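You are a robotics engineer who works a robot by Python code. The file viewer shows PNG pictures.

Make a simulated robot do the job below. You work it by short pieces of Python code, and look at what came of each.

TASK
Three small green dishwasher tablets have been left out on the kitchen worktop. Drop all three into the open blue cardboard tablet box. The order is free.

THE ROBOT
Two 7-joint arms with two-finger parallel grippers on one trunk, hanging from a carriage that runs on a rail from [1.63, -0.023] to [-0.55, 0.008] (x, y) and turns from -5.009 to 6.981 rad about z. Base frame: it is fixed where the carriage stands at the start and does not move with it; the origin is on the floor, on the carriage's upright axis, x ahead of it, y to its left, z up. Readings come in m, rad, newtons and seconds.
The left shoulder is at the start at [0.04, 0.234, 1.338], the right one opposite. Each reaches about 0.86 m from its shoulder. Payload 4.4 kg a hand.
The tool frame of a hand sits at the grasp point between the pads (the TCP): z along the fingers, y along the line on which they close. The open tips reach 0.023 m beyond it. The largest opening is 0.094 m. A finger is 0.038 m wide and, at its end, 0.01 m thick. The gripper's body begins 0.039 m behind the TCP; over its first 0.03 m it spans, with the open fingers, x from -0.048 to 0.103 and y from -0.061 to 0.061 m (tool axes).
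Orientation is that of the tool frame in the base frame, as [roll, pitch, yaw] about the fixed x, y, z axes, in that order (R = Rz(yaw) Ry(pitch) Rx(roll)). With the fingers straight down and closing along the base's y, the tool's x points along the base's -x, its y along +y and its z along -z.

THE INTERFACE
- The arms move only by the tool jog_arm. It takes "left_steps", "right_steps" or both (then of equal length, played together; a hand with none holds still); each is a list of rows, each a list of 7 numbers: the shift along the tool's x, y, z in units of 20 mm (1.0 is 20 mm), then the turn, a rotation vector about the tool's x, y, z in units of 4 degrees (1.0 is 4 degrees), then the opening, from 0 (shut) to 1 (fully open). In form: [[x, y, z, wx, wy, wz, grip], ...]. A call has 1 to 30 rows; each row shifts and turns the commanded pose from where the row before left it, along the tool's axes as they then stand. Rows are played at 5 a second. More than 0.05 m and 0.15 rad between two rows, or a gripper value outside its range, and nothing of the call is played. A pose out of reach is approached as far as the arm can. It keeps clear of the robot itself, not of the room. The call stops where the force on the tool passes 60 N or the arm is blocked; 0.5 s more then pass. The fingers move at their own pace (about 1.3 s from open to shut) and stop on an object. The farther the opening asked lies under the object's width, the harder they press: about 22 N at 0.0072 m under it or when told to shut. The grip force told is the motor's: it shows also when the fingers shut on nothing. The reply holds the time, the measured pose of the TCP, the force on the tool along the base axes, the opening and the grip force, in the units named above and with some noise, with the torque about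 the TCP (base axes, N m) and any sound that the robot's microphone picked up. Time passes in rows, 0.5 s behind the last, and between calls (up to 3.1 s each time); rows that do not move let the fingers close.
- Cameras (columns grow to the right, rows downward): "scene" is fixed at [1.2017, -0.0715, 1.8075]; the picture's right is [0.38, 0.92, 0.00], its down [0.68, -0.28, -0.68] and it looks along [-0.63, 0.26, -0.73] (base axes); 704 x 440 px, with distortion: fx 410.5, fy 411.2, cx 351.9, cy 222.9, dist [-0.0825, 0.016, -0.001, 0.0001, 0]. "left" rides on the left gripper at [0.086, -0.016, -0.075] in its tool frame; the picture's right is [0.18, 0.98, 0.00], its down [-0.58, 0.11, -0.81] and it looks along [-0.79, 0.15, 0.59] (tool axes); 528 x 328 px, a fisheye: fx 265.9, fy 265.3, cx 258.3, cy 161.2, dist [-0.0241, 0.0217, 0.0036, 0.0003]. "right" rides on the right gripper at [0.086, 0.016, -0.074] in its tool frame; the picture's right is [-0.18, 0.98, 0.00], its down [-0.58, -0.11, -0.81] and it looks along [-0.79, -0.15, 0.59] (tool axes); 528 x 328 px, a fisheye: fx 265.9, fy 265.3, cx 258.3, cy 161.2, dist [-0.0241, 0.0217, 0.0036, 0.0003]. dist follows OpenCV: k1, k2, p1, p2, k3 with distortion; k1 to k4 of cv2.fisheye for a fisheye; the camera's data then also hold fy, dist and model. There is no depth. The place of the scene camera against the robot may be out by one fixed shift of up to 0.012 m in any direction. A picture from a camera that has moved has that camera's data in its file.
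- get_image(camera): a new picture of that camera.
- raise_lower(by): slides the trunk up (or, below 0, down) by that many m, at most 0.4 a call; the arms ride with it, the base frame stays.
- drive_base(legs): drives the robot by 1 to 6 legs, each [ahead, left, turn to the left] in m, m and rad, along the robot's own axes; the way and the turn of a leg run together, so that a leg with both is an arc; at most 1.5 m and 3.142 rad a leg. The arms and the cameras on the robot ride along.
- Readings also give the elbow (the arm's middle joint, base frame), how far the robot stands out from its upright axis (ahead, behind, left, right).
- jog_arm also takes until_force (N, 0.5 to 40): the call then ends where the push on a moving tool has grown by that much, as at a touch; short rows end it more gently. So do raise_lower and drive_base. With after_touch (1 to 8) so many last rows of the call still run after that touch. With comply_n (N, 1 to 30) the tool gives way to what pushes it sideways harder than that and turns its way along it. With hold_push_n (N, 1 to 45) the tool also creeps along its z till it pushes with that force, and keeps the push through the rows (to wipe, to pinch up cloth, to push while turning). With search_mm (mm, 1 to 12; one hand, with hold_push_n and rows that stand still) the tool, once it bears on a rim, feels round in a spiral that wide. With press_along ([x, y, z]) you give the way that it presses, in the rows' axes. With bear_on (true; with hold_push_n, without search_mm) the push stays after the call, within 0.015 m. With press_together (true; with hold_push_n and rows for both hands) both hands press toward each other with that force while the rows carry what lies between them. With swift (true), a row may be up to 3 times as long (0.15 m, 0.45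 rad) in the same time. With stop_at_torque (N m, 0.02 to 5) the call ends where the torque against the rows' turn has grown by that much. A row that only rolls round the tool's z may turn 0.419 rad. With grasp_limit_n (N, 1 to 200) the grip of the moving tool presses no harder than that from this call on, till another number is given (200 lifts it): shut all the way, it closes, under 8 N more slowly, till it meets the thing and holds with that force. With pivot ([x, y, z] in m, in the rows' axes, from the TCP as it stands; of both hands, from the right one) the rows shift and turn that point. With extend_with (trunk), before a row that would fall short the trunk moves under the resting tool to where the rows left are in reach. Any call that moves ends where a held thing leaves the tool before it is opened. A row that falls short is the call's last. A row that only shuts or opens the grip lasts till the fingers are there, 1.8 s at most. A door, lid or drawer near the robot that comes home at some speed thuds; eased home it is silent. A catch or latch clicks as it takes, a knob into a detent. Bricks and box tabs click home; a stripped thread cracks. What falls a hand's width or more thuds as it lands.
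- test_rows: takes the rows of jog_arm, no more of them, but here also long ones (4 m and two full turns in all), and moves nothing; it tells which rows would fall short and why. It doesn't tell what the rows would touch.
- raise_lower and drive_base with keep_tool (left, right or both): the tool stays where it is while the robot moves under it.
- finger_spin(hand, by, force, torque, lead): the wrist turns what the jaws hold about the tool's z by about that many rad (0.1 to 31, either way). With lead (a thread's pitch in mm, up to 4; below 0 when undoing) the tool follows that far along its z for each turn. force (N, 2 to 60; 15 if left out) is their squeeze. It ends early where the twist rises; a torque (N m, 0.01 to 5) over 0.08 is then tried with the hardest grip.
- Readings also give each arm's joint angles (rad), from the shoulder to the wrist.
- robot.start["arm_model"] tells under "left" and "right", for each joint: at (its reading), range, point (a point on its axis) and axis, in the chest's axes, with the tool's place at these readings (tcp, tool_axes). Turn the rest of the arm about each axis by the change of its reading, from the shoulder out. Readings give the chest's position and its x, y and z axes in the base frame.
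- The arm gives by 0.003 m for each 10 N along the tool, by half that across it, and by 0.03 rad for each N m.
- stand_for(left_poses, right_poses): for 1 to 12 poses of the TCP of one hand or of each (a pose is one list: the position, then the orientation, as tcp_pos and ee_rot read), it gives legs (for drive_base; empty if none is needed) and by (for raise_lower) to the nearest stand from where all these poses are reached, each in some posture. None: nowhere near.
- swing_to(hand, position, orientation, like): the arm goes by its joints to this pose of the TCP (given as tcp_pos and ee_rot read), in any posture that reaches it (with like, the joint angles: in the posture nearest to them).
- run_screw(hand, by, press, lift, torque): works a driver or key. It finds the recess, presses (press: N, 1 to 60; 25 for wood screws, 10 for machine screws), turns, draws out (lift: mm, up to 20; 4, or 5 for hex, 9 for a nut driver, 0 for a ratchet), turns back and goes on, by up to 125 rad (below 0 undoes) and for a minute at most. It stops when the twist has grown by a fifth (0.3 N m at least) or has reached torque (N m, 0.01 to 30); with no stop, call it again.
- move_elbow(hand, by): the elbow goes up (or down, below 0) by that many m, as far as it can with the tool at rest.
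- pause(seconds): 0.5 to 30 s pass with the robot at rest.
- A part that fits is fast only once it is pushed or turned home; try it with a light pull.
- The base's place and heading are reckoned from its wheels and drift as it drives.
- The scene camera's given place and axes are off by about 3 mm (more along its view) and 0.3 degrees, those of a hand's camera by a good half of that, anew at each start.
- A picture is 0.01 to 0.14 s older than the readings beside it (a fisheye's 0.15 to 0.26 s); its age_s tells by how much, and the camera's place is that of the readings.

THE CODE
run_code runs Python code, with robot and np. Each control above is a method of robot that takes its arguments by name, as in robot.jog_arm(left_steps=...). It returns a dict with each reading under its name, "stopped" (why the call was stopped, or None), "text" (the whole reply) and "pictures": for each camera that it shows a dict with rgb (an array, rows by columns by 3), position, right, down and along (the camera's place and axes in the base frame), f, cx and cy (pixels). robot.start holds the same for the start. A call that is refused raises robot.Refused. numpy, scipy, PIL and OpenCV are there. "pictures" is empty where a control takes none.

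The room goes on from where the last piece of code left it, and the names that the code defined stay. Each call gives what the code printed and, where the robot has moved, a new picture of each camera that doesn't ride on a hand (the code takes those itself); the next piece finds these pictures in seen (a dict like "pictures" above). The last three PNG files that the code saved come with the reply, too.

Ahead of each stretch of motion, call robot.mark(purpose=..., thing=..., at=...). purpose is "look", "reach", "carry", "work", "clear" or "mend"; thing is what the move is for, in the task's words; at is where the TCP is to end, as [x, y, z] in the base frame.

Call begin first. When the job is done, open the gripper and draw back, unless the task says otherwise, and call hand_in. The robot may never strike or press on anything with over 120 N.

Request:
begin()

```text
The code runs in /workdir/runs/start0.
t: 0.0
left_tcp_pos: [0.3963, 0.3843, 1.3548]
left_ee_rot: [-3.141, 0.001, -3.139]
left_contact_force: [1.1, 0.0, 0.2]
left_ft_torque: [-0.01, -0.02, 0.01]
left_width: 0.0939
left_finger_force: 0.0
left_joint angles: [-0.246, 2.094, 0.463, 2.026, 2.1, -1.497, 0.623]
left_elbow: [0.1151, 0.5545, 1.5242]
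right_tcp_pos: [0.6157, -0.078, 1.3462]
right_ee_rot: [-3.141, 0.001, -3.141]
right_contact_force: [-0.4, -0.5, 0.3]
right_ft_torque: [-0.02, 0.02, 0.02]
right_width: 0.0939
right_finger_force: 0.2
right_joint angles: [1.758, 0.271, -1.379, 1.155, -1.499, 1.862, -2.227]
right_elbow: [0.4022, -0.3068, 1.4134]
trunk travel left (down, up): [-0.475, 0.295]
robot x, y, heading: [-0.0019, 0.0013, -0.0]
stands out: [0.67, 0.094, 0.636, 0.383]
chest position: [-0.0005, 0.0004, 1.3377]
chest axes: [[1.0, 0.0, 0.0], [0.0, 1.0, 0.0], [0.0, 0.0, 1.0]]
at 0 s; pictures: scene
```

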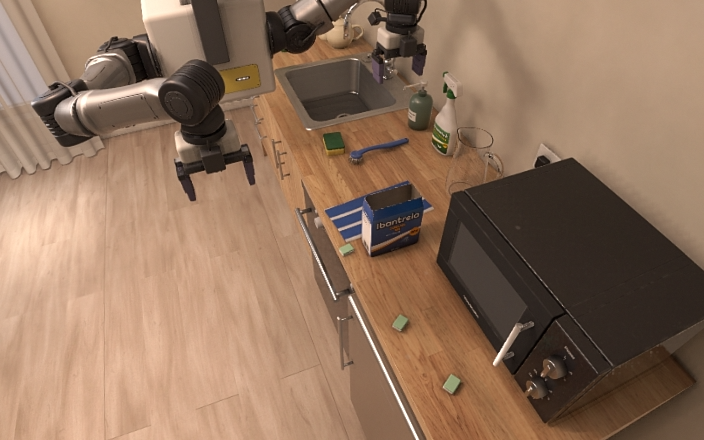

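```python
from PIL import Image
import cv2, json
print(robot.start.keys())
print(robot.start['arm_model'])
P={}
for c in ['scene','left','right']:
    r=robot.get_image(camera=c)
    p=r['pictures'][c]; P[c]=p
    print(c,{k:v for k,v in p.items() if k!='rgb'})
    im=Image.fromarray(p['rgb'])
    im.resize((im.width*2,im.height*2),Image.LANCZOS).save(f'{c}.png')
```

```text
dict_keys(['stopped', 'text', 't', 'left_tcp_pos', 'left_ee_rot', 'left_contact_force', 'left_ft_torque', 'left_width', 'left_finger_force', 'left_joint angles', 'left_elbow', 'right_tcp_pos', 'right_ee_rot', 'right_contact_force', 'right_ft_torque', 'right_width', 'right_finger_force', 'right_joint angles', 'right_elbow', 'trunk travel left (down, up)', 'robot x, y, heading', 'stands out', 'chest position', 'chest axes', 'pictures', 'arm_model'])
{'left': {'at': [-0.24592, 2.09405, 0.46199, 2.02633, 2.09998, -1.49732, 0.62326], 'range': [[-1.15192, 2.96706], [-0.40143, 2.56563], [-2.56563, 2.56563], [0.03491, 2.51327], [-2.86234, 2.86234], [-2.00713, 2.00713], [-3.00197, 3.00197]], 'point': [[0.04, 0.1614, 0.0], [0.04, 0.2343, 0.0], [0.0537, 0.3317, 0.0545], [0.1157, 0.5518, 0.1864], [0.2167, 0.5125, 0.1946], [0.3962, 0.3839, 0.1785], [0.3962, 0.3839, 0.1235]], 'axis': [[0.0, -1.0, 0.0], [0.9699, 0.0, -0.2435], [-0.1217, -0.8662, -0.4846], [0.2436, 0.4473, -0.8606], [-0.8106, 0.5811, 0.0726], [-0.5826, -0.8127, -0.0008], [-0.0011, -0.0002, 1.0]], 'slides': [False, False, False, False, False, False, False], 'tcp': [0.3963, 0.3839, 0.0165], 'tool_axes': [[-1.0, -0.0013, -0.0011], [-0.0013, 1.0, 0.0002], [0.0011, 0.0002, -1.0]]}, 'right': {'at': [1.75685, 0.27035, -1.37846, 1.15611, -1.49976, 1.86314, -2.22791], 'range': [[-1.15192, 2.96706], [-0.40143, 2.56563], [-2.56563, 2.56563], [0.03491, 2.51327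], [-2.86234, 2.86234], [-2.00713, 2.00713], [-3.00197, 3.00197]], 'point': [[0.04, -0.1614, 0.0], [0.04, -0.2344, 0.0], [0.1464, -0.2644, 0.0201], [0.4016, -0.3048, 0.0742], [0.4868, -0.2454, 0.1063], [0.6163, -0.0775, 0.1701], [0.6163, -0.0775, 0.1151]], 'axis': [[0.0, -1.0, 0.0], [0.185, 0.0, -0.9827], [0.947, -0.267, 0.1783], [-0.2318, -0.1843, 0.9551], [0.5849, 0.7582, 0.2882], [-0.7918, 0.6108, 0.0], [0.0, 0.0001, -1.0]], 'slides': [False, False, False, False, False, False, False], 'tcp': [0.6163, -0.0775, 0.0081], 'tool_axes': [[-1.0, 0.0, 0.0], [0.0, 1.0, 0.0001], [0.0, 0.0001, -1.0]]}}
scene {'position': array([ 1.2017, -0.0715,  1.8075]), 'right': array([0.3848, 0.923 , 0.    ]), 'down': array([ 0.6781, -0.2827, -0.6785]), 'along': array([-0.6262,  0.2611, -0.7346]), 'f': 410.5, 'cx': 351.9, 'cy': 222.9, 'fy': 411.2, 'dist': array([-0.0825,  0.016 , -0.001 ,  0.0001,  0.    ]), 'model': 'radial', 'age_s': 0.099}
left {'position': array([0.3102, 0.3678, 1.4305]), 'right': array([-1.836e-01,  9.830e-01, -6.000e-04]), 'down': array([0.5798, 0.1088, 0.8074]), 'along': array([ 0.7938,  0.1479, -0.5899]), 'f': 265.9, 'cx': 258.3, 'cy': 161.2, 'fy': 265.3, 'dist': array([-0.0241,  0.0217,  0.0036,  0.0003]), 'model': 'fisheye', 'age_s': 0.199}
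right {'position': array([ 0.53  , -0.0613,  1.4201]), 'right': array([1.859e-01, 9.826e-01, 8.000e-04]), 'down': array([ 0.5803, -0.1105,  0.8069]), 'along': array([ 0.7929, -0.1496, -0.5907]), 'f': 265.9, 'cx': 258.3, 'cy': 161.2, 'fy': 265.3, 'dist': array([-0.0241,  0.0217,  0.0036,  0.0003]), 'model': 'fisheye', 'age_s': 0.193}
at 0 s; pictures: scene.png, left.png, right.png
```

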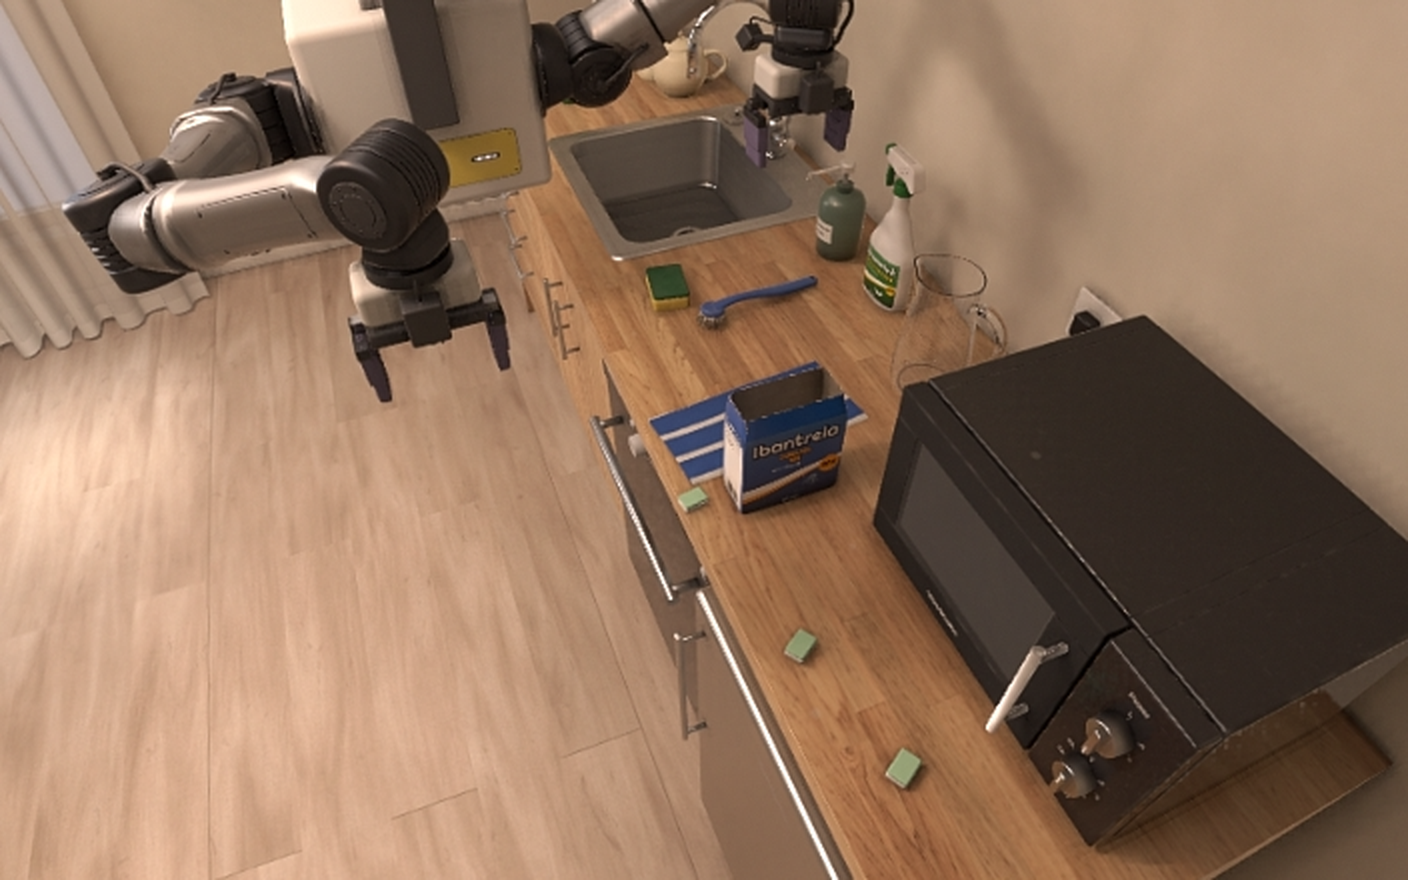

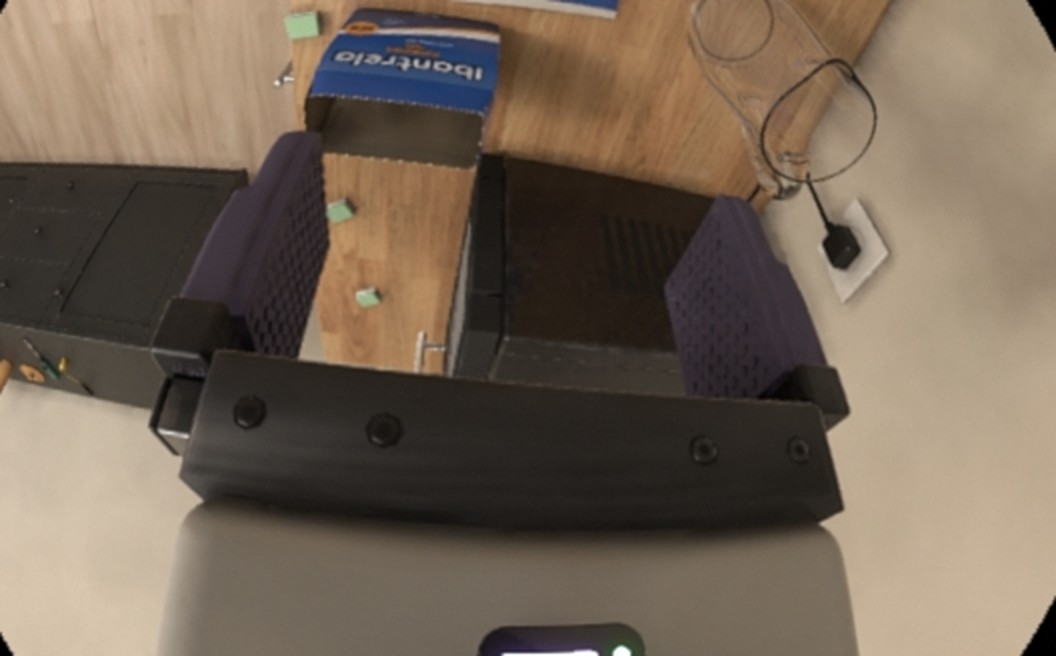

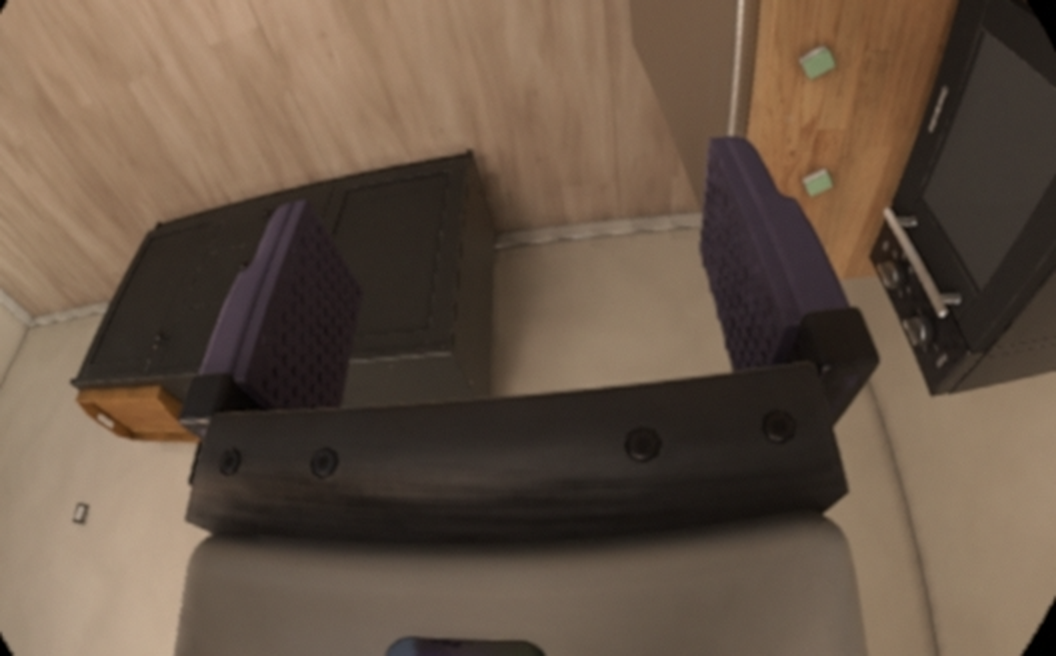

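```python
from scipy.spatial.transform import Rotation as Rot
def ray(p,u,v):
    K=np.array([[p['f'],0,p['cx']],[0,p['fy'],p['cy']],[0,0,1.]])
    pt=np.array([[[u,v]]],float)
    if p['model']=='fisheye': n=cv2.fisheye.undistortPoints(pt,K,np.array(p['dist']))[0,0]
    else: n=cv2.undistortPoints(pt,K,np.array(p['dist']))[0,0]
    d=n[0]*np.array(p['right'])+n[1]*np.array(p['down'])+np.array(p['along'])
    return np.array(p['position']),d/np.linalg.norm(d)
def proj(p,X):
    X=np.atleast_2d(X)-p['position']
    C=np.stack([X@p['right'],X@p['down'],X@p['along']],1)
    K=np.array([[p['f'],0,p['cx']],[0,p['fy'],p['cy']],[0,0,1.]])
    if p['model']=='fisheye': o=cv2.fisheye.projectPoints(C[None],np.zeros(3),np.zeros(3),K,np.array(p['dist']))[0]
    else: o=cv2.projectPoints(C,np.zeros(3),np.zeros(3),K,np.array(p['dist']))[0]
    return o.reshape(-1,2)
def tri(obs):
    A=np.zeros((3,3));b=np.zeros(3);R=[]
    for p,u,v in obs:
        o,d=ray(p,u,v);M=np.eye(3)-np.outer(d,d);A+=M;b+=M@o;R.append((o,M))
    X=np.linalg.solve(A,b)
    return X,[float(np.linalg.norm(M@(X-o))) for o,M in R]
def onz(p,u,v,z):
    o,d=ray(p,u,v);return o+d*(z-o[2])/d[2]
def crop(p,x0,y0,x1,y1,s,name,pts=None):
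    im=cv2.resize(p['rgb'][y0:y1,x0:x1],None,fx=s,fy=s,interpolation=cv2.INTER_CUBIC).copy()
    if pts is not None:
        for u,v in pts: cv2.circle(im,(int((u-x0+.5)*s),int((v-y0+.5)*s)),3,(255,0,0),-1)
    Image.fromarray(im).save(name)
def greens(p):
    a=p['rgb'].astype(int)
    m=((a[...,1]-a[...,0]>-3)&(a[...,1]-a[...,2]>15)&(a[...,1]>110)).astype(np.uint8)
    n,l,st,ce=cv2.connectedComponentsWithStats(m)
    return [(ce[i].round(2),st[i]) for i in range(1,n) if st[i,4]>15]
for c in P: print(c,greens(P[c]))
crop(P['scene'],320,170,440,270,9,'a.png')
crop(P['left'],130,0,270,100,8,'b.png')
crop(P['scene'],370,300,490,410,8,'c.png')
```

```text
scene [(array([143.28,   8.65]), array([141,   0,   5,  19,  57], dtype=int32)), (array([346.12, 248.51]), array([341, 245,  12,   9,  67], dtype=int32)), (array([400.09, 322.01]), array([394, 316,  13,  13, 107], dtype=int32)), (array([451.85, 383.26]), array([445, 376,  15,  16, 155], dtype=int32))]
left [(array([150.77,  12.58]), array([143,   7,  17,  13, 179], dtype=int32)), (array([168.77, 105.75]), array([163, 101,  13,  10,  87], dtype=int32)), (array([183.48, 148.93]), array([179, 146,  11,   7,  54], dtype=int32))]
right [(array([409.1 ,  31.19]), array([402,  25,  15,  13, 124], dtype=int32)), (array([409. ,  91.5]), array([404,  87,  11,  10,  72], dtype=int32))]
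at 0 s; pictures: a.png, b.png, c.png
```

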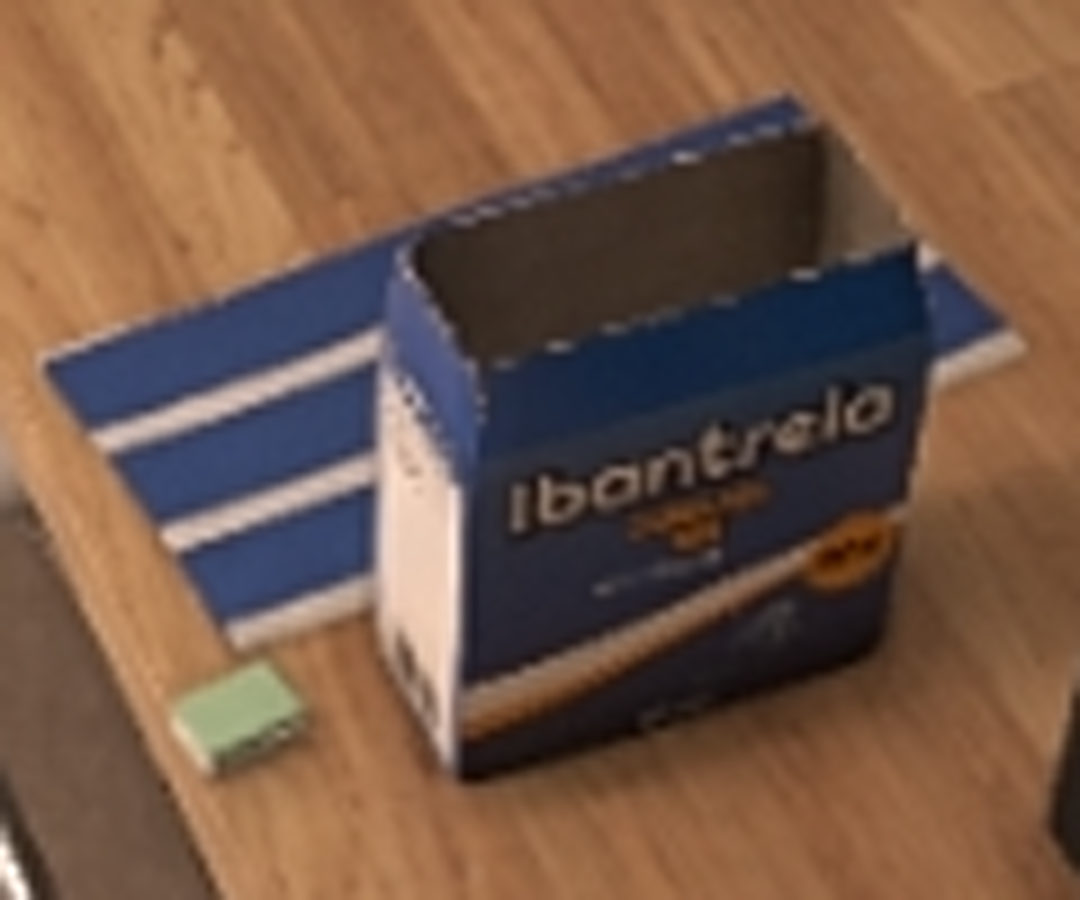

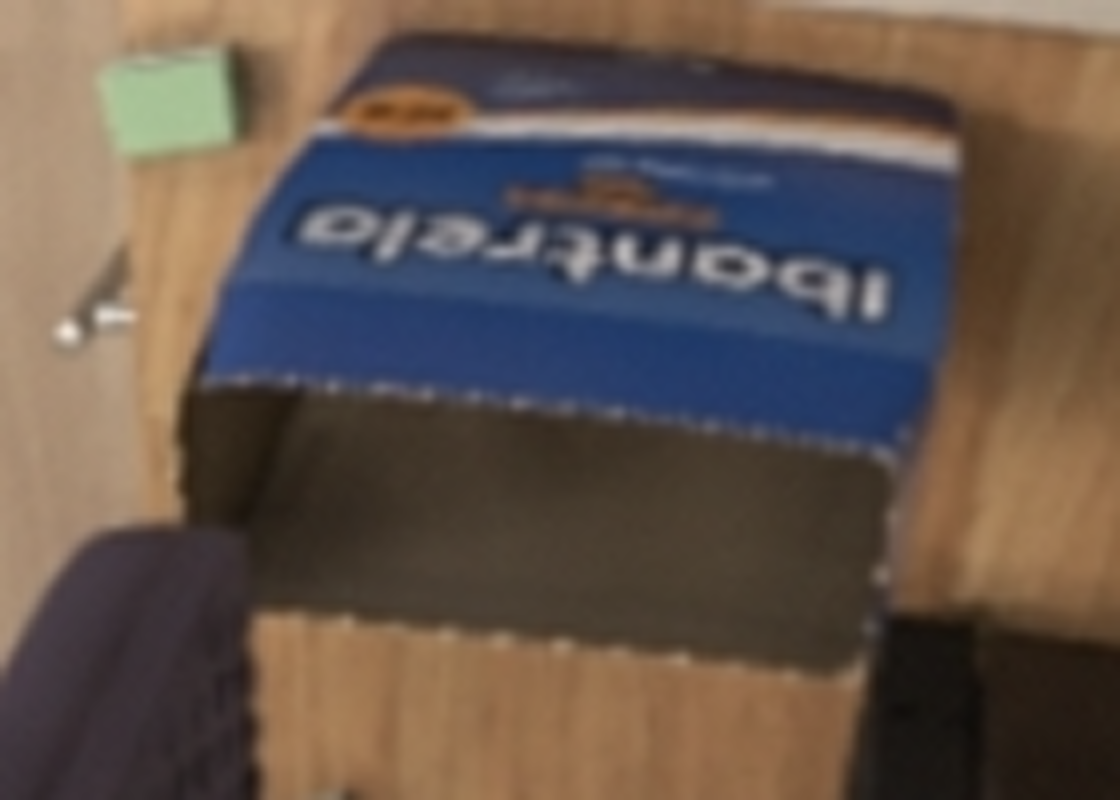

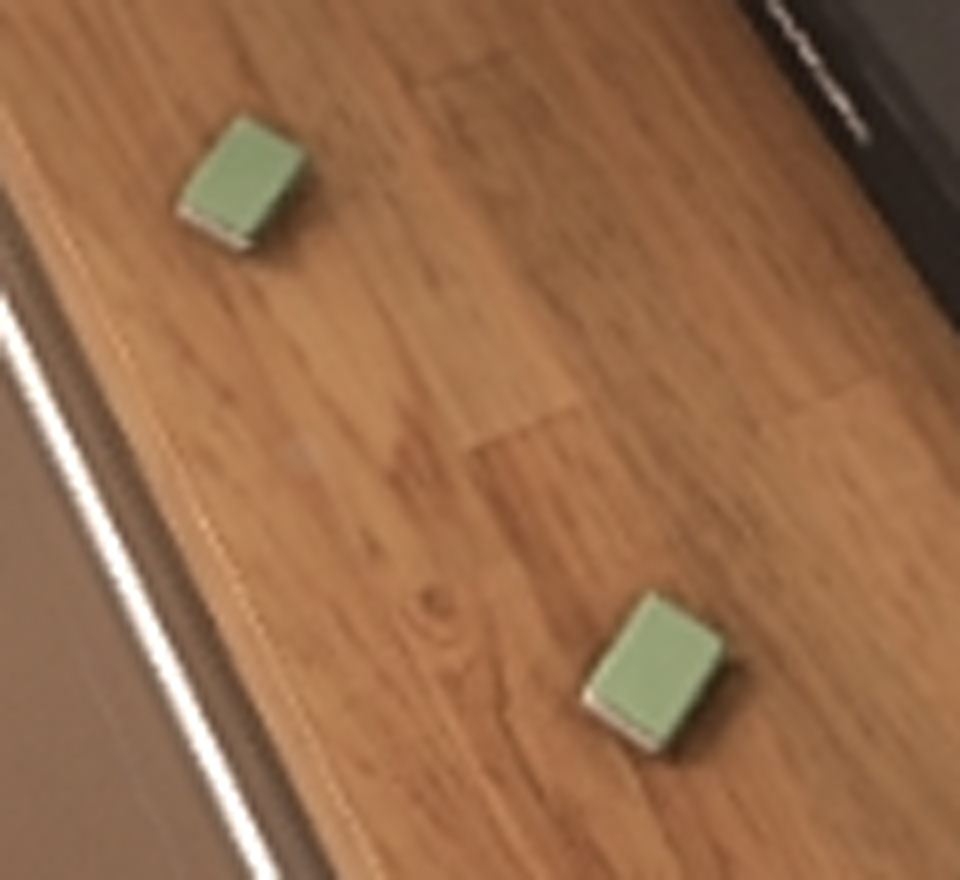

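```python
S,L,R=P['scene'],P['left'],P['right']
def c2(x,y,x0,y0,s): return (x/s+x0-.5,y/s+y0-.5)
A=lambda x,y:(S,*c2(x,y,320,170,9))
B=lambda x,y:(L,*c2(x,y,130,0,8))
C=lambda x,y:(S,*c2(x,y,370,300,8))
np.set_printoptions(precision=4,suppress=True)
print('t1',tri([A(238,707),B(170,107)]))
print('t2',tri([C(243,175),(L,169.3,106),(R,409.3,31.4)]), tri([(L,169.3,106),(R,409.3,31.4)]))
print('t3',tri([C(655,663),(L,183.6,149),(R,409.1,91.6)]), tri([(L,183.6,149),(R,409.1,91.6)]))
print('rim -x +y',tri([A(820,120),B(900,452)]))
print('rim +x +y',tri([A(918,242),B(860,675)]))
print('rim -x -y',tri([A(408,240),B(195,385)]))
print('rim +x -y',onz(*A(480,368),1.06))
for z in [0.92,0.93]:
    print(z)
    for nm,pts in [('t1',[A(170,708),A(263,660),A(305,705),A(212,757)]),('t1L',[B(100,72),B(225,55),B(238,140),B(118,158)]),('t2',[C(243,113),C(306,155),C(245,238),C(179,200)]),('t3',[C(654,590),C(726,640),C(658,739),C(584,688)])]:
        q=np.array([onz(*p,z) for p in pts]); print(nm,q.mean(0),[ (round(np.linalg.norm(q[i]-q[i-1]),4),round(np.degrees(np.arctan2(*(q[i]-q[i-1])[1::-1])),1)) for i in range(4)])
print('box bottom',onz(*A(458,780),.91),onz(*A(885,655),.91),onz(*A(378,665),.91),onz(*B(395,35),.91),onz(*B(955,100),.91))
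print('mw',onz(S,437,262,.92),onz(S,547,423,.92))
print('handle',tri([(S,494.5,365),(R,444,106)]),tri([(S,519,324),(R,471,157)]))
print('edge',onz(S,354,288,.91),onz(S,420,430,.91),onz(S,302,178,.91))
```

```text
t1 (array([0.53  , 0.1889, 0.9256]), [0.0016539273746000597, 0.00165392737460022])
t2 (array([0.791 , 0.2218, 0.9253]), [0.0028186665883887683, 0.001740175311424254, 0.0015804778403695904]) (array([0.7898, 0.2202, 0.9262]), [0.0005648844636440607, 0.0005648844636442593])
t3 (array([0.9693, 0.2562, 0.925 ]), [0.004022675701432678, 0.00240947760148888, 0.002271560054070109]) (array([0.9673, 0.2539, 0.926 ]), [0.000830937421251427, 0.0008309374212510156])
rim -x +y (array([0.5165, 0.3815, 1.0888]), [0.0003144889037488108, 0.0003144889037486753])
rim +x +y (array([0.5716, 0.3823, 1.0877]), [0.0007227157669835819, 0.000722715766983599])
rim -x -y (array([0.5166, 0.2489, 1.0891]), [0.0007606631399660649, 0.0007606631399660196])
rim +x -y [0.545  0.2602 1.06  ]
0.92
t1 [0.5268 0.1918 0.92  ] [(np.float64(0.0234), np.float64(-168.1)), (np.float64(0.0346), np.float64(101.4)), (np.float64(0.0224), np.float64(13.2)), (np.float64(0.0351), np.float64(-76.9))]
t1L [0.5316 0.1853 0.92  ] [(np.float64(0.0257), np.float64(-171.4)), (np.float64(0.0349), np.float64(99.2)), (np.float64(0.0248), np.float64(7.4)), (np.float64(0.0344), np.float64(-79.3))]
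t2 [0.7896 0.2264 0.92  ] [(np.float64(0.0367), np.float64(121.4)), (np.float64(0.0233), np.float64(28.4)), (np.float64(0.0347), np.float64(-59.3)), (np.float64(0.0229), np.float64(-146.6))]
t3 [0.9689 0.2624 0.92  ] [(np.float64(0.0361), np.float64(116.9)), (np.float64(0.0231), np.float64(28.1)), (np.float64(0.0357), np.float64(-63.0)), (np.float64(0.0232), np.float64(-150.9))]
0.93
t1 [0.5344 0.1889 0.93  ] [(np.float64(0.0232), np.float64(-168.1)), (np.float64(0.0342), np.float64(101.4)), (np.float64(0.0221), np.float64(13.2)), (np.float64(0.0347), np.float64(-76.9))]
t1L [0.5272 0.1889 0.93  ] [(np.float64(0.0252), np.float64(-171.4)), (np.float64(0.0343), np.float64(99.2)), (np.float64(0.0243), np.float64(7.4)), (np.float64(0.0338), np.float64(-79.3))]
t2 [0.7942 0.223  0.93  ] [(np.float64(0.0363), np.float64(121.4)), (np.float64(0.023), np.float64(28.4)), (np.float64(0.0343), np.float64(-59.3)), (np.float64(0.0226), np.float64(-146.6))]
t3 [0.9715 0.2586 0.93  ] [(np.float64(0.0357), np.float64(116.9)), (np.float64(0.0228), np.float64(28.1)), (np.float64(0.0353), np.float64(-63.0)), (np.float64(0.0229), np.float64(-150.9))]
box bottom [0.572  0.2466 0.91  ] [0.5787 0.3925 0.91  ] [0.5203 0.2422 0.91  ] [0.5125 0.243  0.91  ] [0.5147 0.3864 0.91  ]
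mw [0.6674 0.4017 0.92  ] [1.1255 0.4009 0.92  ]
handle (array([0.9857, 0.3501, 0.968 ]), [0.000531263848469741, 0.0005312638484695559]) (array([0.984 , 0.3489, 1.1386]), [0.0029948384841128463, 0.002994838484112849])
edge [0.6512 0.1639 0.91  ] [1.0274 0.1535 0.91  ] [0.1861 0.1726 0.91  ]
at 0 s; pictures: none, as the robot has not moved
```

```python
st=robot.start
def pose(r,h='right'): return np.array(r[h+'_tcp_pos']),Rot.from_euler('xyz',r[h+'_ee_rot'])
def onplane(p,u,v,p0,n):
    o,d=ray(p,u,v);return o+d*((p0-o)@n)/(d@n)
p0,R0=pose(st,'left')
for (u,v,sg) in [(321,135,-1),(329,245,-1),(298,355,-1),(722,198,1),(667,288,1),(688,393,1),(745,203,1)]:
    X=onplane(L,u/2-.5,v/2-.5,p0+R0.apply([0,sg*.047,0]),R0.apply([0,1,0]));print('finger',R0.inv().apply(X-p0))
print('mw top',onplane(S,455,192,np.array([0,.40,0]),np.array([0,1.,0])),onplane(S,612,366,np.array([0,.40,0]),np.array([0,1.,0])))
print('jug rim',tri([(S,475,137),(L,409.5,60)]),'socket',tri([(S,543,162),(L,420,123)]))
for x in (.08,.1,.12): print('chest corner',onplane(S,274,90,np.array([x,0,0]),np.array([1.,0,0])))
def ori(yaw,lean):
    return Rot.from_euler('z',yaw,degrees=True)*Rot.from_euler('y',180,degrees=True)*Rot.from_euler('y',-lean,degrees=True)
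print(ori(90,20).as_matrix())
am=st['arm_model']['right']
def fk(q):
    T=np.eye(4);pts=[]
    for i in range(7):
        a=np.array(am['axis'][i]);a=a/np.linalg.norm(a);c=np.array(am['point'][i])
        pts.append(T[:3,:3]@c+T[:3,3])
        M=np.eye(4);M[:3,:3]=Rot.from_rotvec(a*(q[i]-am['at'][i])).as_matrix();M[:3,3]=c-M[:3,:3]@c
        T=T@M
    return T[:3,:3]@np.array(am['tcp'])+T[:3,3],Rot.from_matrix(T[:3,:3]@np.array(am['tool_axes']).T),pts
from scipy.optimize import least_squares
rg=np.array(am['range'])
def ik(p,Rr,x0,h,q0):
    H=Rot.from_euler('z',h,degrees=True);c=np.array([x0,0,1.338])
    pl=H.inv().apply(p-c);Rl=H.inv()*Rr
    def f(q):
        a,b,_=fk(q);return np.r_[(a-pl)*10,(b*Rl.inv()).as_rotvec()*3,(q-q0)*.02]
    s=least_squares(f,q0,bounds=(rg[:,0],rg[:,1]))
    return s.x,np.linalg.norm(s.fun[:6]),H.apply(fk(s.x)[2][3])+c
keys=[('t3',[.967,.254,.94],27,10),('box',[.544,.315,1.12],0,10),('t2',[.79,.221,.94],31,0),('box',[.544,.315,1.12],0,0),('t1',[.53,.189,.94],100,20),('box',[.544,.315,1.12],90,20)]
for x0,h in [(.38,30),(.36,35),(.35,45)]:
    q=np.array(am['at']);print(x0,h)
    for n,p,y,l in keys:
        q,e,el=ik(np.array(p),ori(y,l),x0,h,q);print(' ',n,q.round(2),round(e,3),el.round(2))
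print(robot.stand_for(right_poses=[list(p)+list(ori(y,l).as_euler('xyz')) for n,p,y,l in keys])['text'])
```

```text
finger [ 0.02   -0.047   0.0179]
finger [-0.013  -0.047   0.0163]
finger [-0.0136 -0.047  -0.0167]
finger [0.0175 0.047  0.0199]
finger [-0.0187  0.047   0.0208]
finger [-0.0189  0.047  -0.0138]
finger [0.0243 0.047  0.0107]
mw top [0.671  0.4    1.1825] [1.1252 0.4    1.2056]
jug rim (array([0.4427, 0.6236, 1.1175]), [0.003807571430379742, 0.0038075714303796968]) socket (array([0.5822, 0.767 , 1.0861]), [0.004991334214732119, 0.004991334214732205])
chest corner [0.08   0.1431 1.1831]
chest corner [0.1    0.1393 1.1942]
chest corner [0.12   0.1355 1.2053]
[[-0.     -1.      0.    ]
 [-0.9397  0.      0.342 ]
 [-0.342  -0.     -0.9397]]
0.38 30
  t3 [ 1.21  0.23 -1.64  1.06 -1.97  1.17 -2.16] 0.0 [ 0.86 -0.06  1.2 ]
  box [ 1.32 -0.27 -1.56  1.74 -1.9   1.82 -0.64] 0.0 [0.76 0.1  1.25]
  t2 [ 1.19  0.3  -1.74  1.6  -1.96  1.32 -1.78] 0.0 [ 0.87 -0.08  1.2 ]
  box [ 1.33 -0.22 -1.55  1.74 -1.79  1.68 -0.68] 0.0 [0.78 0.09 1.25]
  t1 [ 1.45 -0.16 -2.33  2.11 -2.52  0.96 -1.67] 0.0 [0.8  0.07 1.27]
  box [ 1.72 -0.18 -1.86  1.95 -1.89  1.07 -1.94] 0.0 [0.79 0.08 1.38]
0.36 35
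  t3 [ 1.2   0.35 -1.62  1.1  -1.96  1.16 -2.16] 0.0 [ 0.86 -0.06  1.21]
  box [ 1.34 -0.16 -1.56  1.79 -1.89  1.81 -0.61] 0.0 [0.77 0.11 1.25]
  t2 [ 1.19  0.41 -1.73  1.63 -1.95  1.3  -1.77] 0.0 [ 0.87 -0.08  1.2 ]
  box [ 1.36 -0.1  -1.55  1.79 -1.77  1.66 -0.65] 0.0 [0.78 0.09 1.26]
  t1 [ 1.46 -0.05 -2.34  2.15 -2.56  0.97 -1.64] 0.0 [0.81 0.08 1.27]
  box [ 1.74 -0.07 -1.9   2.   -1.9   1.05 -1.91] 0.0 [0.8  0.09 1.39]
0.35 45
  t3 [ 1.17  0.62 -1.59  1.28 -1.98  1.16 -2.05] 0.0 [ 0.89 -0.06  1.21]
  box [ 1.34  0.03 -1.54  1.91 -1.86  1.82 -0.5 ] 0.0 [0.79 0.14 1.25]
  t2 [ 1.18  0.64 -1.73  1.76 -1.97  1.26 -1.68] 0.0 [ 0.89 -0.07  1.21]
  box [ 1.39  0.09 -1.56  1.91 -1.75  1.63 -0.54] 0.0 [0.81 0.12 1.27]
  t1 [ 1.45  0.09 -2.37  2.23 -2.64  1.03 -1.52] 0.0 [0.81 0.12 1.27]
  box [ 1.78  0.09 -1.95  2.11 -1.95  1.05 -1.78] 0.0 [0.81 0.12 1.4 ]
legs: [[0.3138, -0.0045, 0.0], [0.0, 0.0, 1.047]]
by: 0.0
at 0 s; pictures: scene
```

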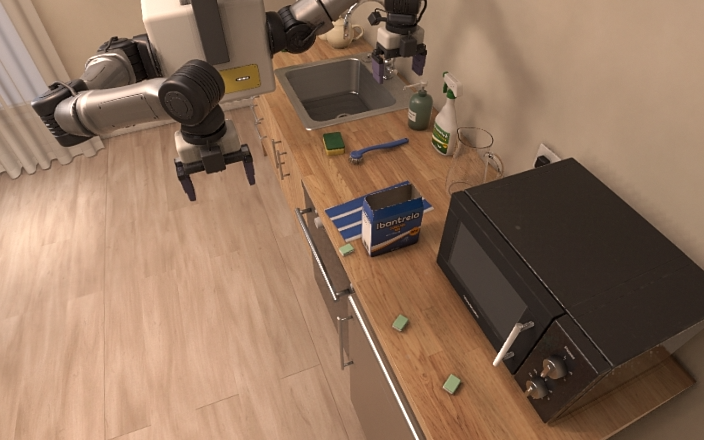

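```python
th=np.radians(36); D=np.array([0.367,-0.0062])
way=Rot.from_euler('z',-th/2).apply([*D,0])[:2]/(np.sin(th/2)/(th/2))
robot.mark(purpose='reach',thing='green dishwasher tablet (far one, by the microwave handle)',at=[0.909,0.294,1.346])
r=robot.drive_base(legs=[[float(way[0]),float(way[1]),float(th)]])
print(r['text'])
P1={}
for c in ['left','right']:
    p=robot.get_image(camera=c)['pictures'][c];P1[c]=p
    crop(p,0,0,528,328,2,c+'.png')
```

```text
t: 2.7
left_tcp_pos: [0.4682, 0.5395, 1.3545]
left_ee_rot: [-3.14, 0.001, -2.513]
left_contact_force: [-1.1, 0.0, -0.2]
left_ft_torque: [0.01, 0.01, 0.04]
left_width: 0.0939
left_finger_force: 0.0
left_joint angles: [-0.246, 2.094, 0.463, 2.026, 2.1, -1.497, 0.623]
left_elbow: [0.1402, 0.509, 1.5241]
right_tcp_pos: [0.9166, 0.2938, 1.3457]
right_ee_rot: [-3.141, -0.001, -2.512]
right_contact_force: [0.0, 0.6, 0.3]
right_ft_torque: [0.01, -0.02, -0.02]
right_width: 0.0939
right_finger_force: 0.0
right_joint angles: [1.758, 0.271, -1.379, 1.155, -1.499, 1.862, -2.227]
right_elbow: [0.8767, -0.0166, 1.4131]
trunk travel left (down, up): [-0.475, 0.295]
robot x, y, heading: [0.3752, -0.0045, 0.628]
stands out: [0.67, 0.094, 0.636, 0.383]
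chest position: [0.3731, -0.0055, 1.3379]
chest axes: [[0.8091, 0.5876, 0.0], [-0.5876, 0.8091, -0.0001], [0.0, 0.0001, 1.0]]
at 3 s; pictures: scene, left.png, right.png
```

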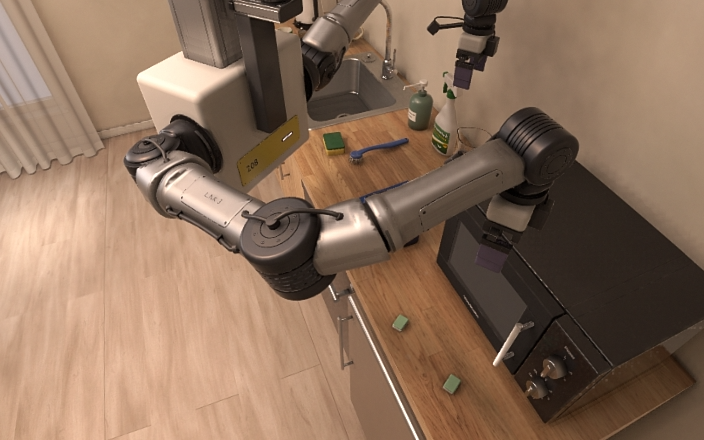

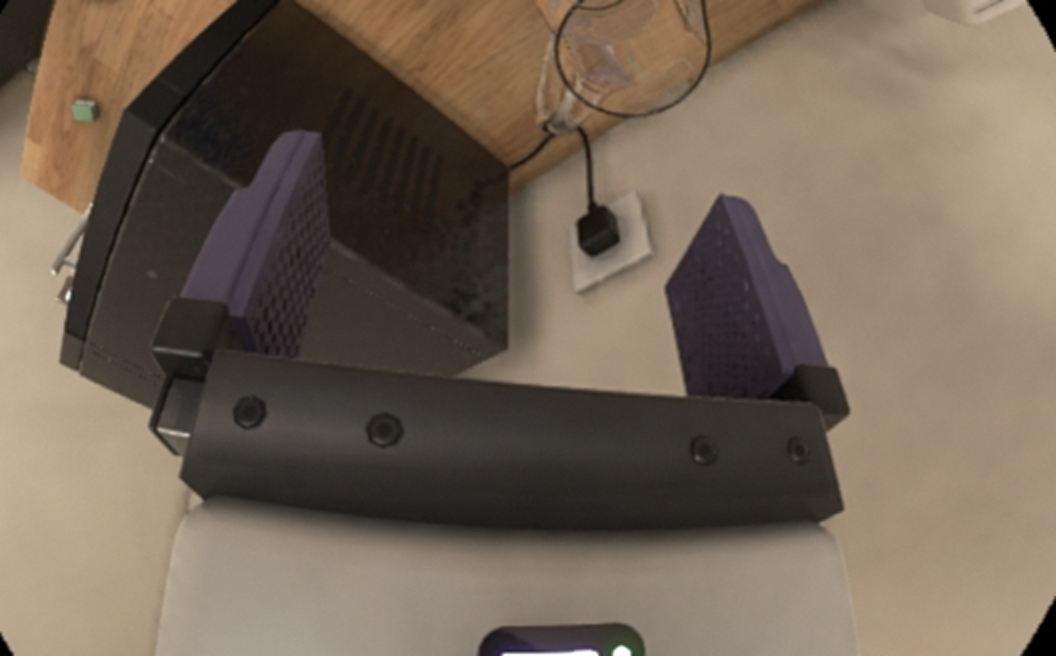

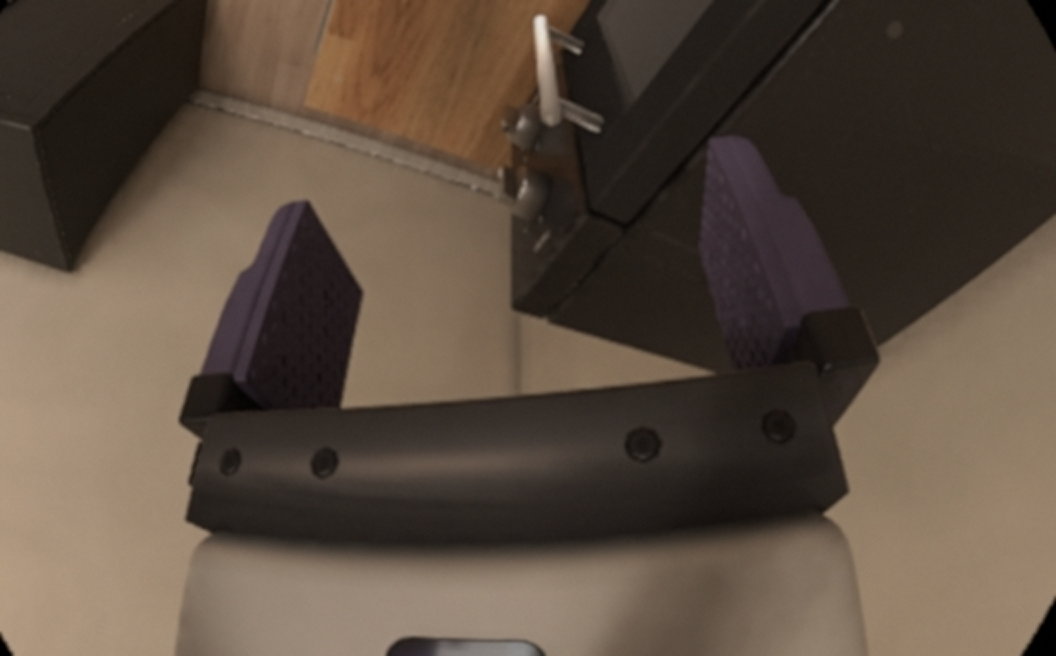

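```python
print('t3 left cam',greens(P1['left']),proj(P1['left'],[0.9673,0.2539,0.926]))
print('handle',proj(P1['right'],[[0.9857,0.3501,0.968],[0.984,0.3489,1.1386]])*2+.5)
from scipy.interpolate import CubicSpline, PchipInterpolator
def path(r,wps,grip,v=0.04,w=0.11,n=None,ramp=.25):
    """wps: list of (pos,Rot); grip: value or (g0,g1,s0,s1). smooth rows from the present pose"""
    p,Rr=pose(r) if isinstance(r,dict) else r
    Ps=np.array([p]+[np.array(a,float) for a,b in wps]);Rv=np.array([np.zeros(3)]+[(b*Rr.inv()).as_rotvec() for a,b in wps])
    d=np.maximum(np.linalg.norm(np.diff(Ps,axis=0),axis=1)/v,np.linalg.norm(np.diff(Rv,axis=0),axis=1)/w)
    s=np.r_[0,np.cumsum(d)];f=PchipInterpolator(s,np.c_[Ps,Rv])
    ss=np.linspace(0,s[-1],400);Y=f(ss)
    dl=np.maximum(np.linalg.norm(np.diff(Y[:,:3],axis=0),axis=1)/v,np.linalg.norm(np.diff(Y[:,3:],axis=0),axis=1)/w);l=np.r_[0,np.cumsum(dl)]
    if n is None: n=max(3,int(np.ceil(l[-1]/(1-ramp))))
    t=np.linspace(0,1,1001);vel=np.sin(np.pi/2*np.clip(np.minimum(t,1-t)/ramp,0,1))**1.3;u=np.cumsum(vel);u=(u-u[0])/(u[-1]-u[0])
    rows=[];pc,Rc=p,Rr;tr=[]
    for k in range(1,n+1):
        y=f(np.interp(np.interp(k/n,t,u)*l[-1],l,ss));pn=y[:3];Rn=Rot.from_rotvec(y[3:])*Rr
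        g=grip if np.isscalar(grip) else grip[0]+(grip[1]-grip[0])*np.clip((k/n-grip[2])/(grip[3]-grip[2]),0,1)
        rows.append([float(x) for x in [*(Rc.inv().apply(pn-pc)/.02),*((Rc.inv()*Rn).as_rotvec()/np.radians(4)),g]]);pc,Rc=pn,Rn;tr.append(pn)
    return rows,np.array(tr)
def brief(r):
    p,Rr=pose(r);print('t',r['t'],'stopped',r['stopped'],'tcp',p,'rot',r['right_ee_rot'],'F',r['right_contact_force'],'w',r['right_width'],'grip',r['right_finger_force'],'q',r['right_joint angles'],'elbow',r['right_elbow'],'chest',r['chest position'])
    for ln in r['text'].split('\n'):
        if not ln.startswith(('left_','right_','t:','trunk','robot x','stands','chest')): print('  >',ln)
def snap(name='right.png'):
    p=robot.get_image(camera='right')['pictures']['right'];crop(p,0,0,528,328,2,name);return p
O3=ori(27,6)
H3=np.array([0.958,0.249,1.0])
rows,tr=path(r,[([0.935,0.250,1.19],ori(30,4)),(H3,O3)],(1,.7,.1,.6))
print(len(rows));print(tr);print(robot.test_rows(right_steps=rows)['text'])
```

```text
t3 left cam [(array([40.96, 55.36]), array([37, 51,  9,  9, 70], dtype=int32))] [[40.2117 53.919 ]]
handle [[541.2779  21.6186]
 [550.9646 116.7279]]
12
[[0.9173 0.2912 1.3394]
 [0.9199 0.2822 1.3176]
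 [0.9237 0.2697 1.2849]
 [0.9279 0.2586 1.2495]
 [0.9322 0.2516 1.2131]
 [0.9367 0.2499 1.1761]
 [0.9411 0.2495 1.139 ]
 [0.9456 0.2493 1.1019]
 [0.9501 0.2491 1.0648]
 [0.9543 0.249  1.0299]
 [0.9572 0.249  1.0066]
 [0.958  0.249  1.    ]]
every row is in reach
at 3 s; pictures: scene
```

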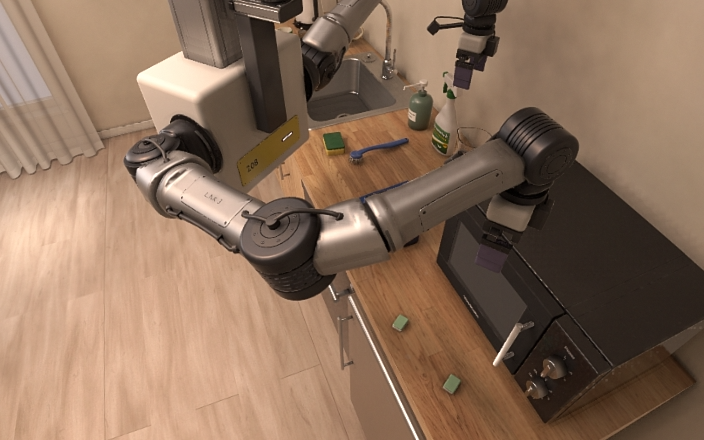

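```python
robot.mark(purpose='reach',thing='green dishwasher tablet (far one, by the microwave handle)',at=[0.967,0.254,0.94])
r=robot.jog_arm(right_steps=rows);brief(r)
p3=snap();print(greens(p3),proj(p3,[0.9673,0.2539,0.926]))
```

```text
t 5.7 stopped None tcp [0.9584 0.2494 1.0013] rot [3.141, 0.108, -2.67] F [-0.1, 0.9, -0.3] w 0.0657 grip 0.1 q [1.325, 0.419, -1.67, 1.271, -1.829, 1.262, -2.077] elbow [0.8962, -0.0684, 1.2463] chest [0.3735, -0.0054, 1.3381]
  > right joints allow a turn about the tool's z of: [5.236, -0.873]
[(array([261.62,  57.4 ]), array([ 234,   42,   52,   33, 1144], dtype=int32))] [[258.1381  56.1072]]
at 6 s; pictures: scene, right.png
```

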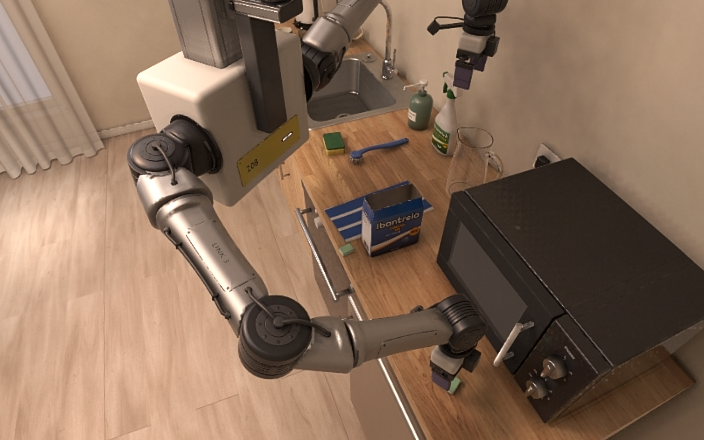

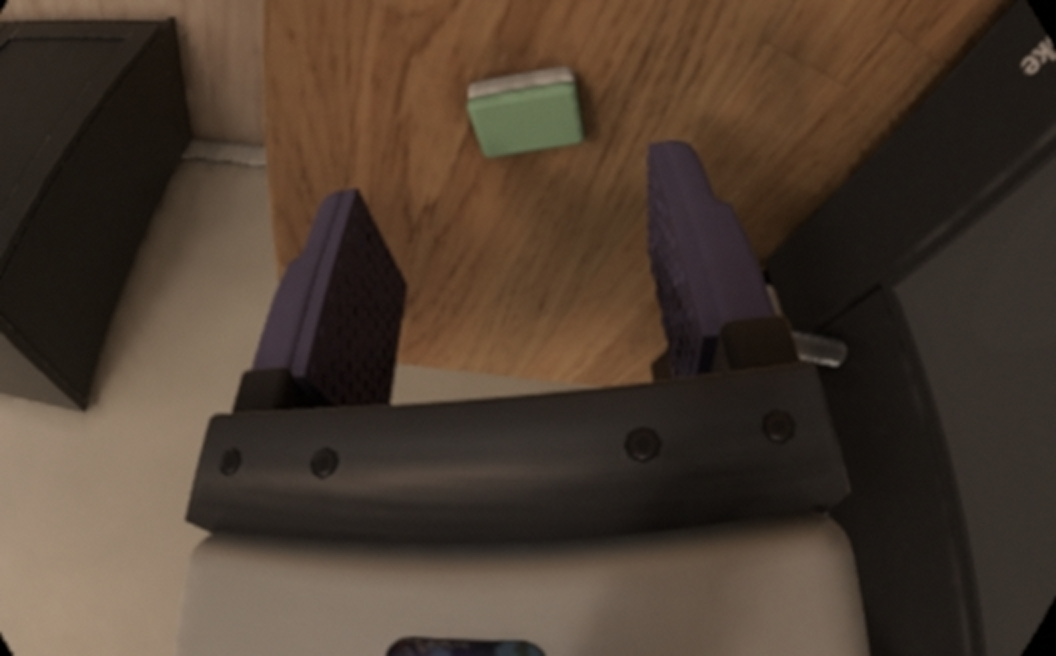

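```python
crop(p3,220,20,310,90,12,'a.png')
```

```text
at 6 s; pictures: a.png
```

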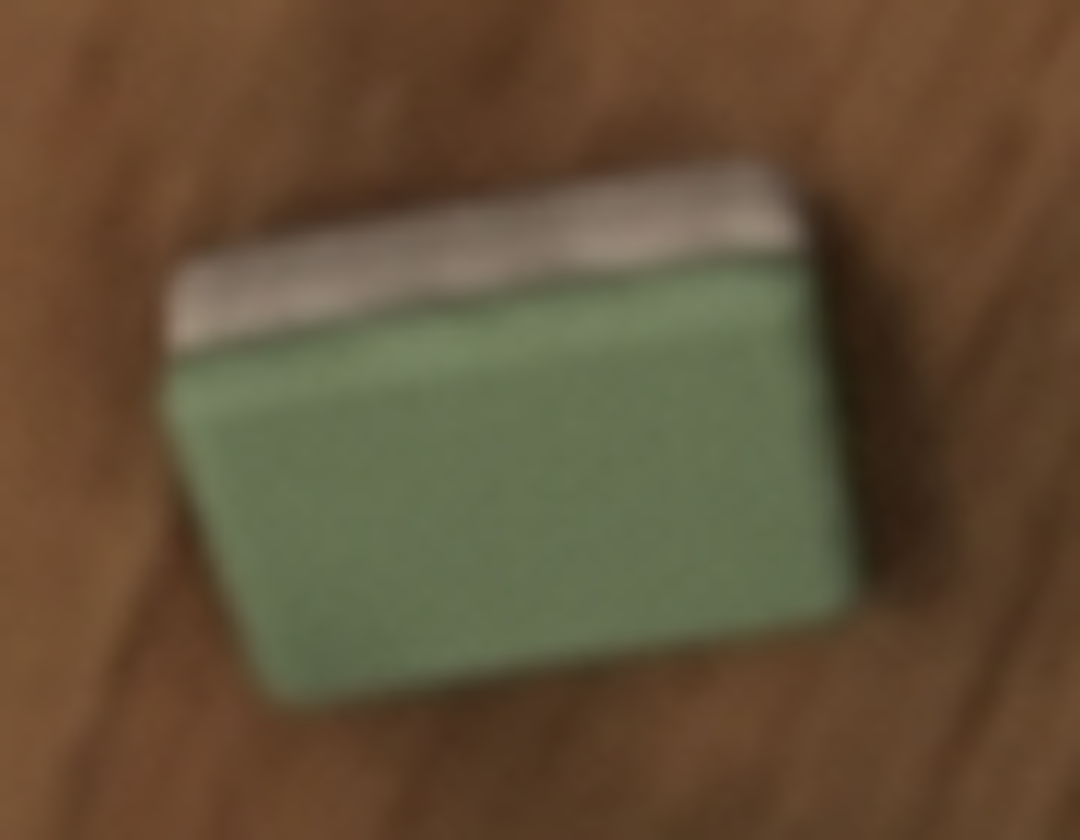

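```python
E=lambda x,y:(p3,*c2(x,y,220,20,12))
def quad(pts,z):
    q=np.array([onz(*p,z) for p in pts]); print(z,q.mean(0),[ (round(float(np.linalg.norm(q[i]-q[i-1])),4),round(float(np.degrees(np.arctan2(*(q[i]-q[i-1])[1::-1]))),1)) for i in range(4)]);return q
for z in (.922,.926,.930):
    q=quad([E(165,420),E(818,305),E(868,612),E(272,718)],z)
    n=np.cross(q[1]-q[0],[0,0,1]);n/=np.linalg.norm(n)
    print('  bottom',onplane(*E(480,198),q[0],n),'layer',onplane(*E(490,298),q[0],n))
print(tri([E(531,514),(L,183.6,149),(R,409.1,91.6)]))
print(tri([E(531,514),(P1['left'],41,55.4)]))
print(tri([E(531,514),C(655,663)]))
```

```text
0.922 [0.9745 0.2599 0.922 ] [(0.0233, -151.4), (0.0359, 118.5), (0.0226, 28.3), (0.0358, -60.3)]
  bottom [0.9644 0.2545 0.9055] layer [0.9643 0.2547 0.9162]
0.926 [0.9715 0.2588 0.926 ] [(0.0227, -151.4), (0.0349, 118.5), (0.0219, 28.3), (0.0348, -60.3)]
  bottom [0.9617 0.2535 0.9099] layer [0.9616 0.2538 0.9203]
0.93 [0.9685 0.2578 0.93  ] [(0.022, -151.4), (0.0338, 118.5), (0.0213, 28.3), (0.0338, -60.3)]
  bottom [0.959  0.2526 0.9144] layer [0.9589 0.2528 0.9245]
(array([0.9687, 0.2556, 0.9261]), [0.003580915996348087, 0.0015670058029334326, 0.002403291387422812])
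(array([0.9696, 0.2582, 0.9275]), [0.0005331463273652104, 0.0005331463273651217])
(array([0.9705, 0.259 , 0.9273]), [0.00047737614913891476, 0.00047737614913873994])
at 6 s; pictures: none, as the robot has not moved
```

```python
G3=np.array([0.969,0.2576,0.939]);O3=ori(29,6)
rows,tr=path(r,[([0.966,0.2565,0.965],ori(28.7,6)),(G3,O3)],(.7,.58,0,.7),n=5)
robot.mark(purpose='reach',thing='green dishwasher tablet (far one, by the microwave handle)',at=G3.tolist())
r=robot.jog_arm(right_steps=rows+[[0,0,0,0,0,0,0]],grasp_limit_n=12);brief(r)
pg=snap()
```

```text
t 11.9 stopped None tcp [0.9759 0.2569 0.9492] rot [-3.126, 0.105, -2.634] F [4.2, -5.2, 24.2] w 0.0178 grip 10.7 q [1.251, 0.337, -1.686, 1.073, -1.838, 1.187, -2.203] elbow [0.8774, -0.0445, 1.2219] chest [0.3764, -0.0048, 1.3392]
  > right joints allow a turn about the tool's z of: [5.411, -0.698]
at 12 s; pictures: scene, right.png
```

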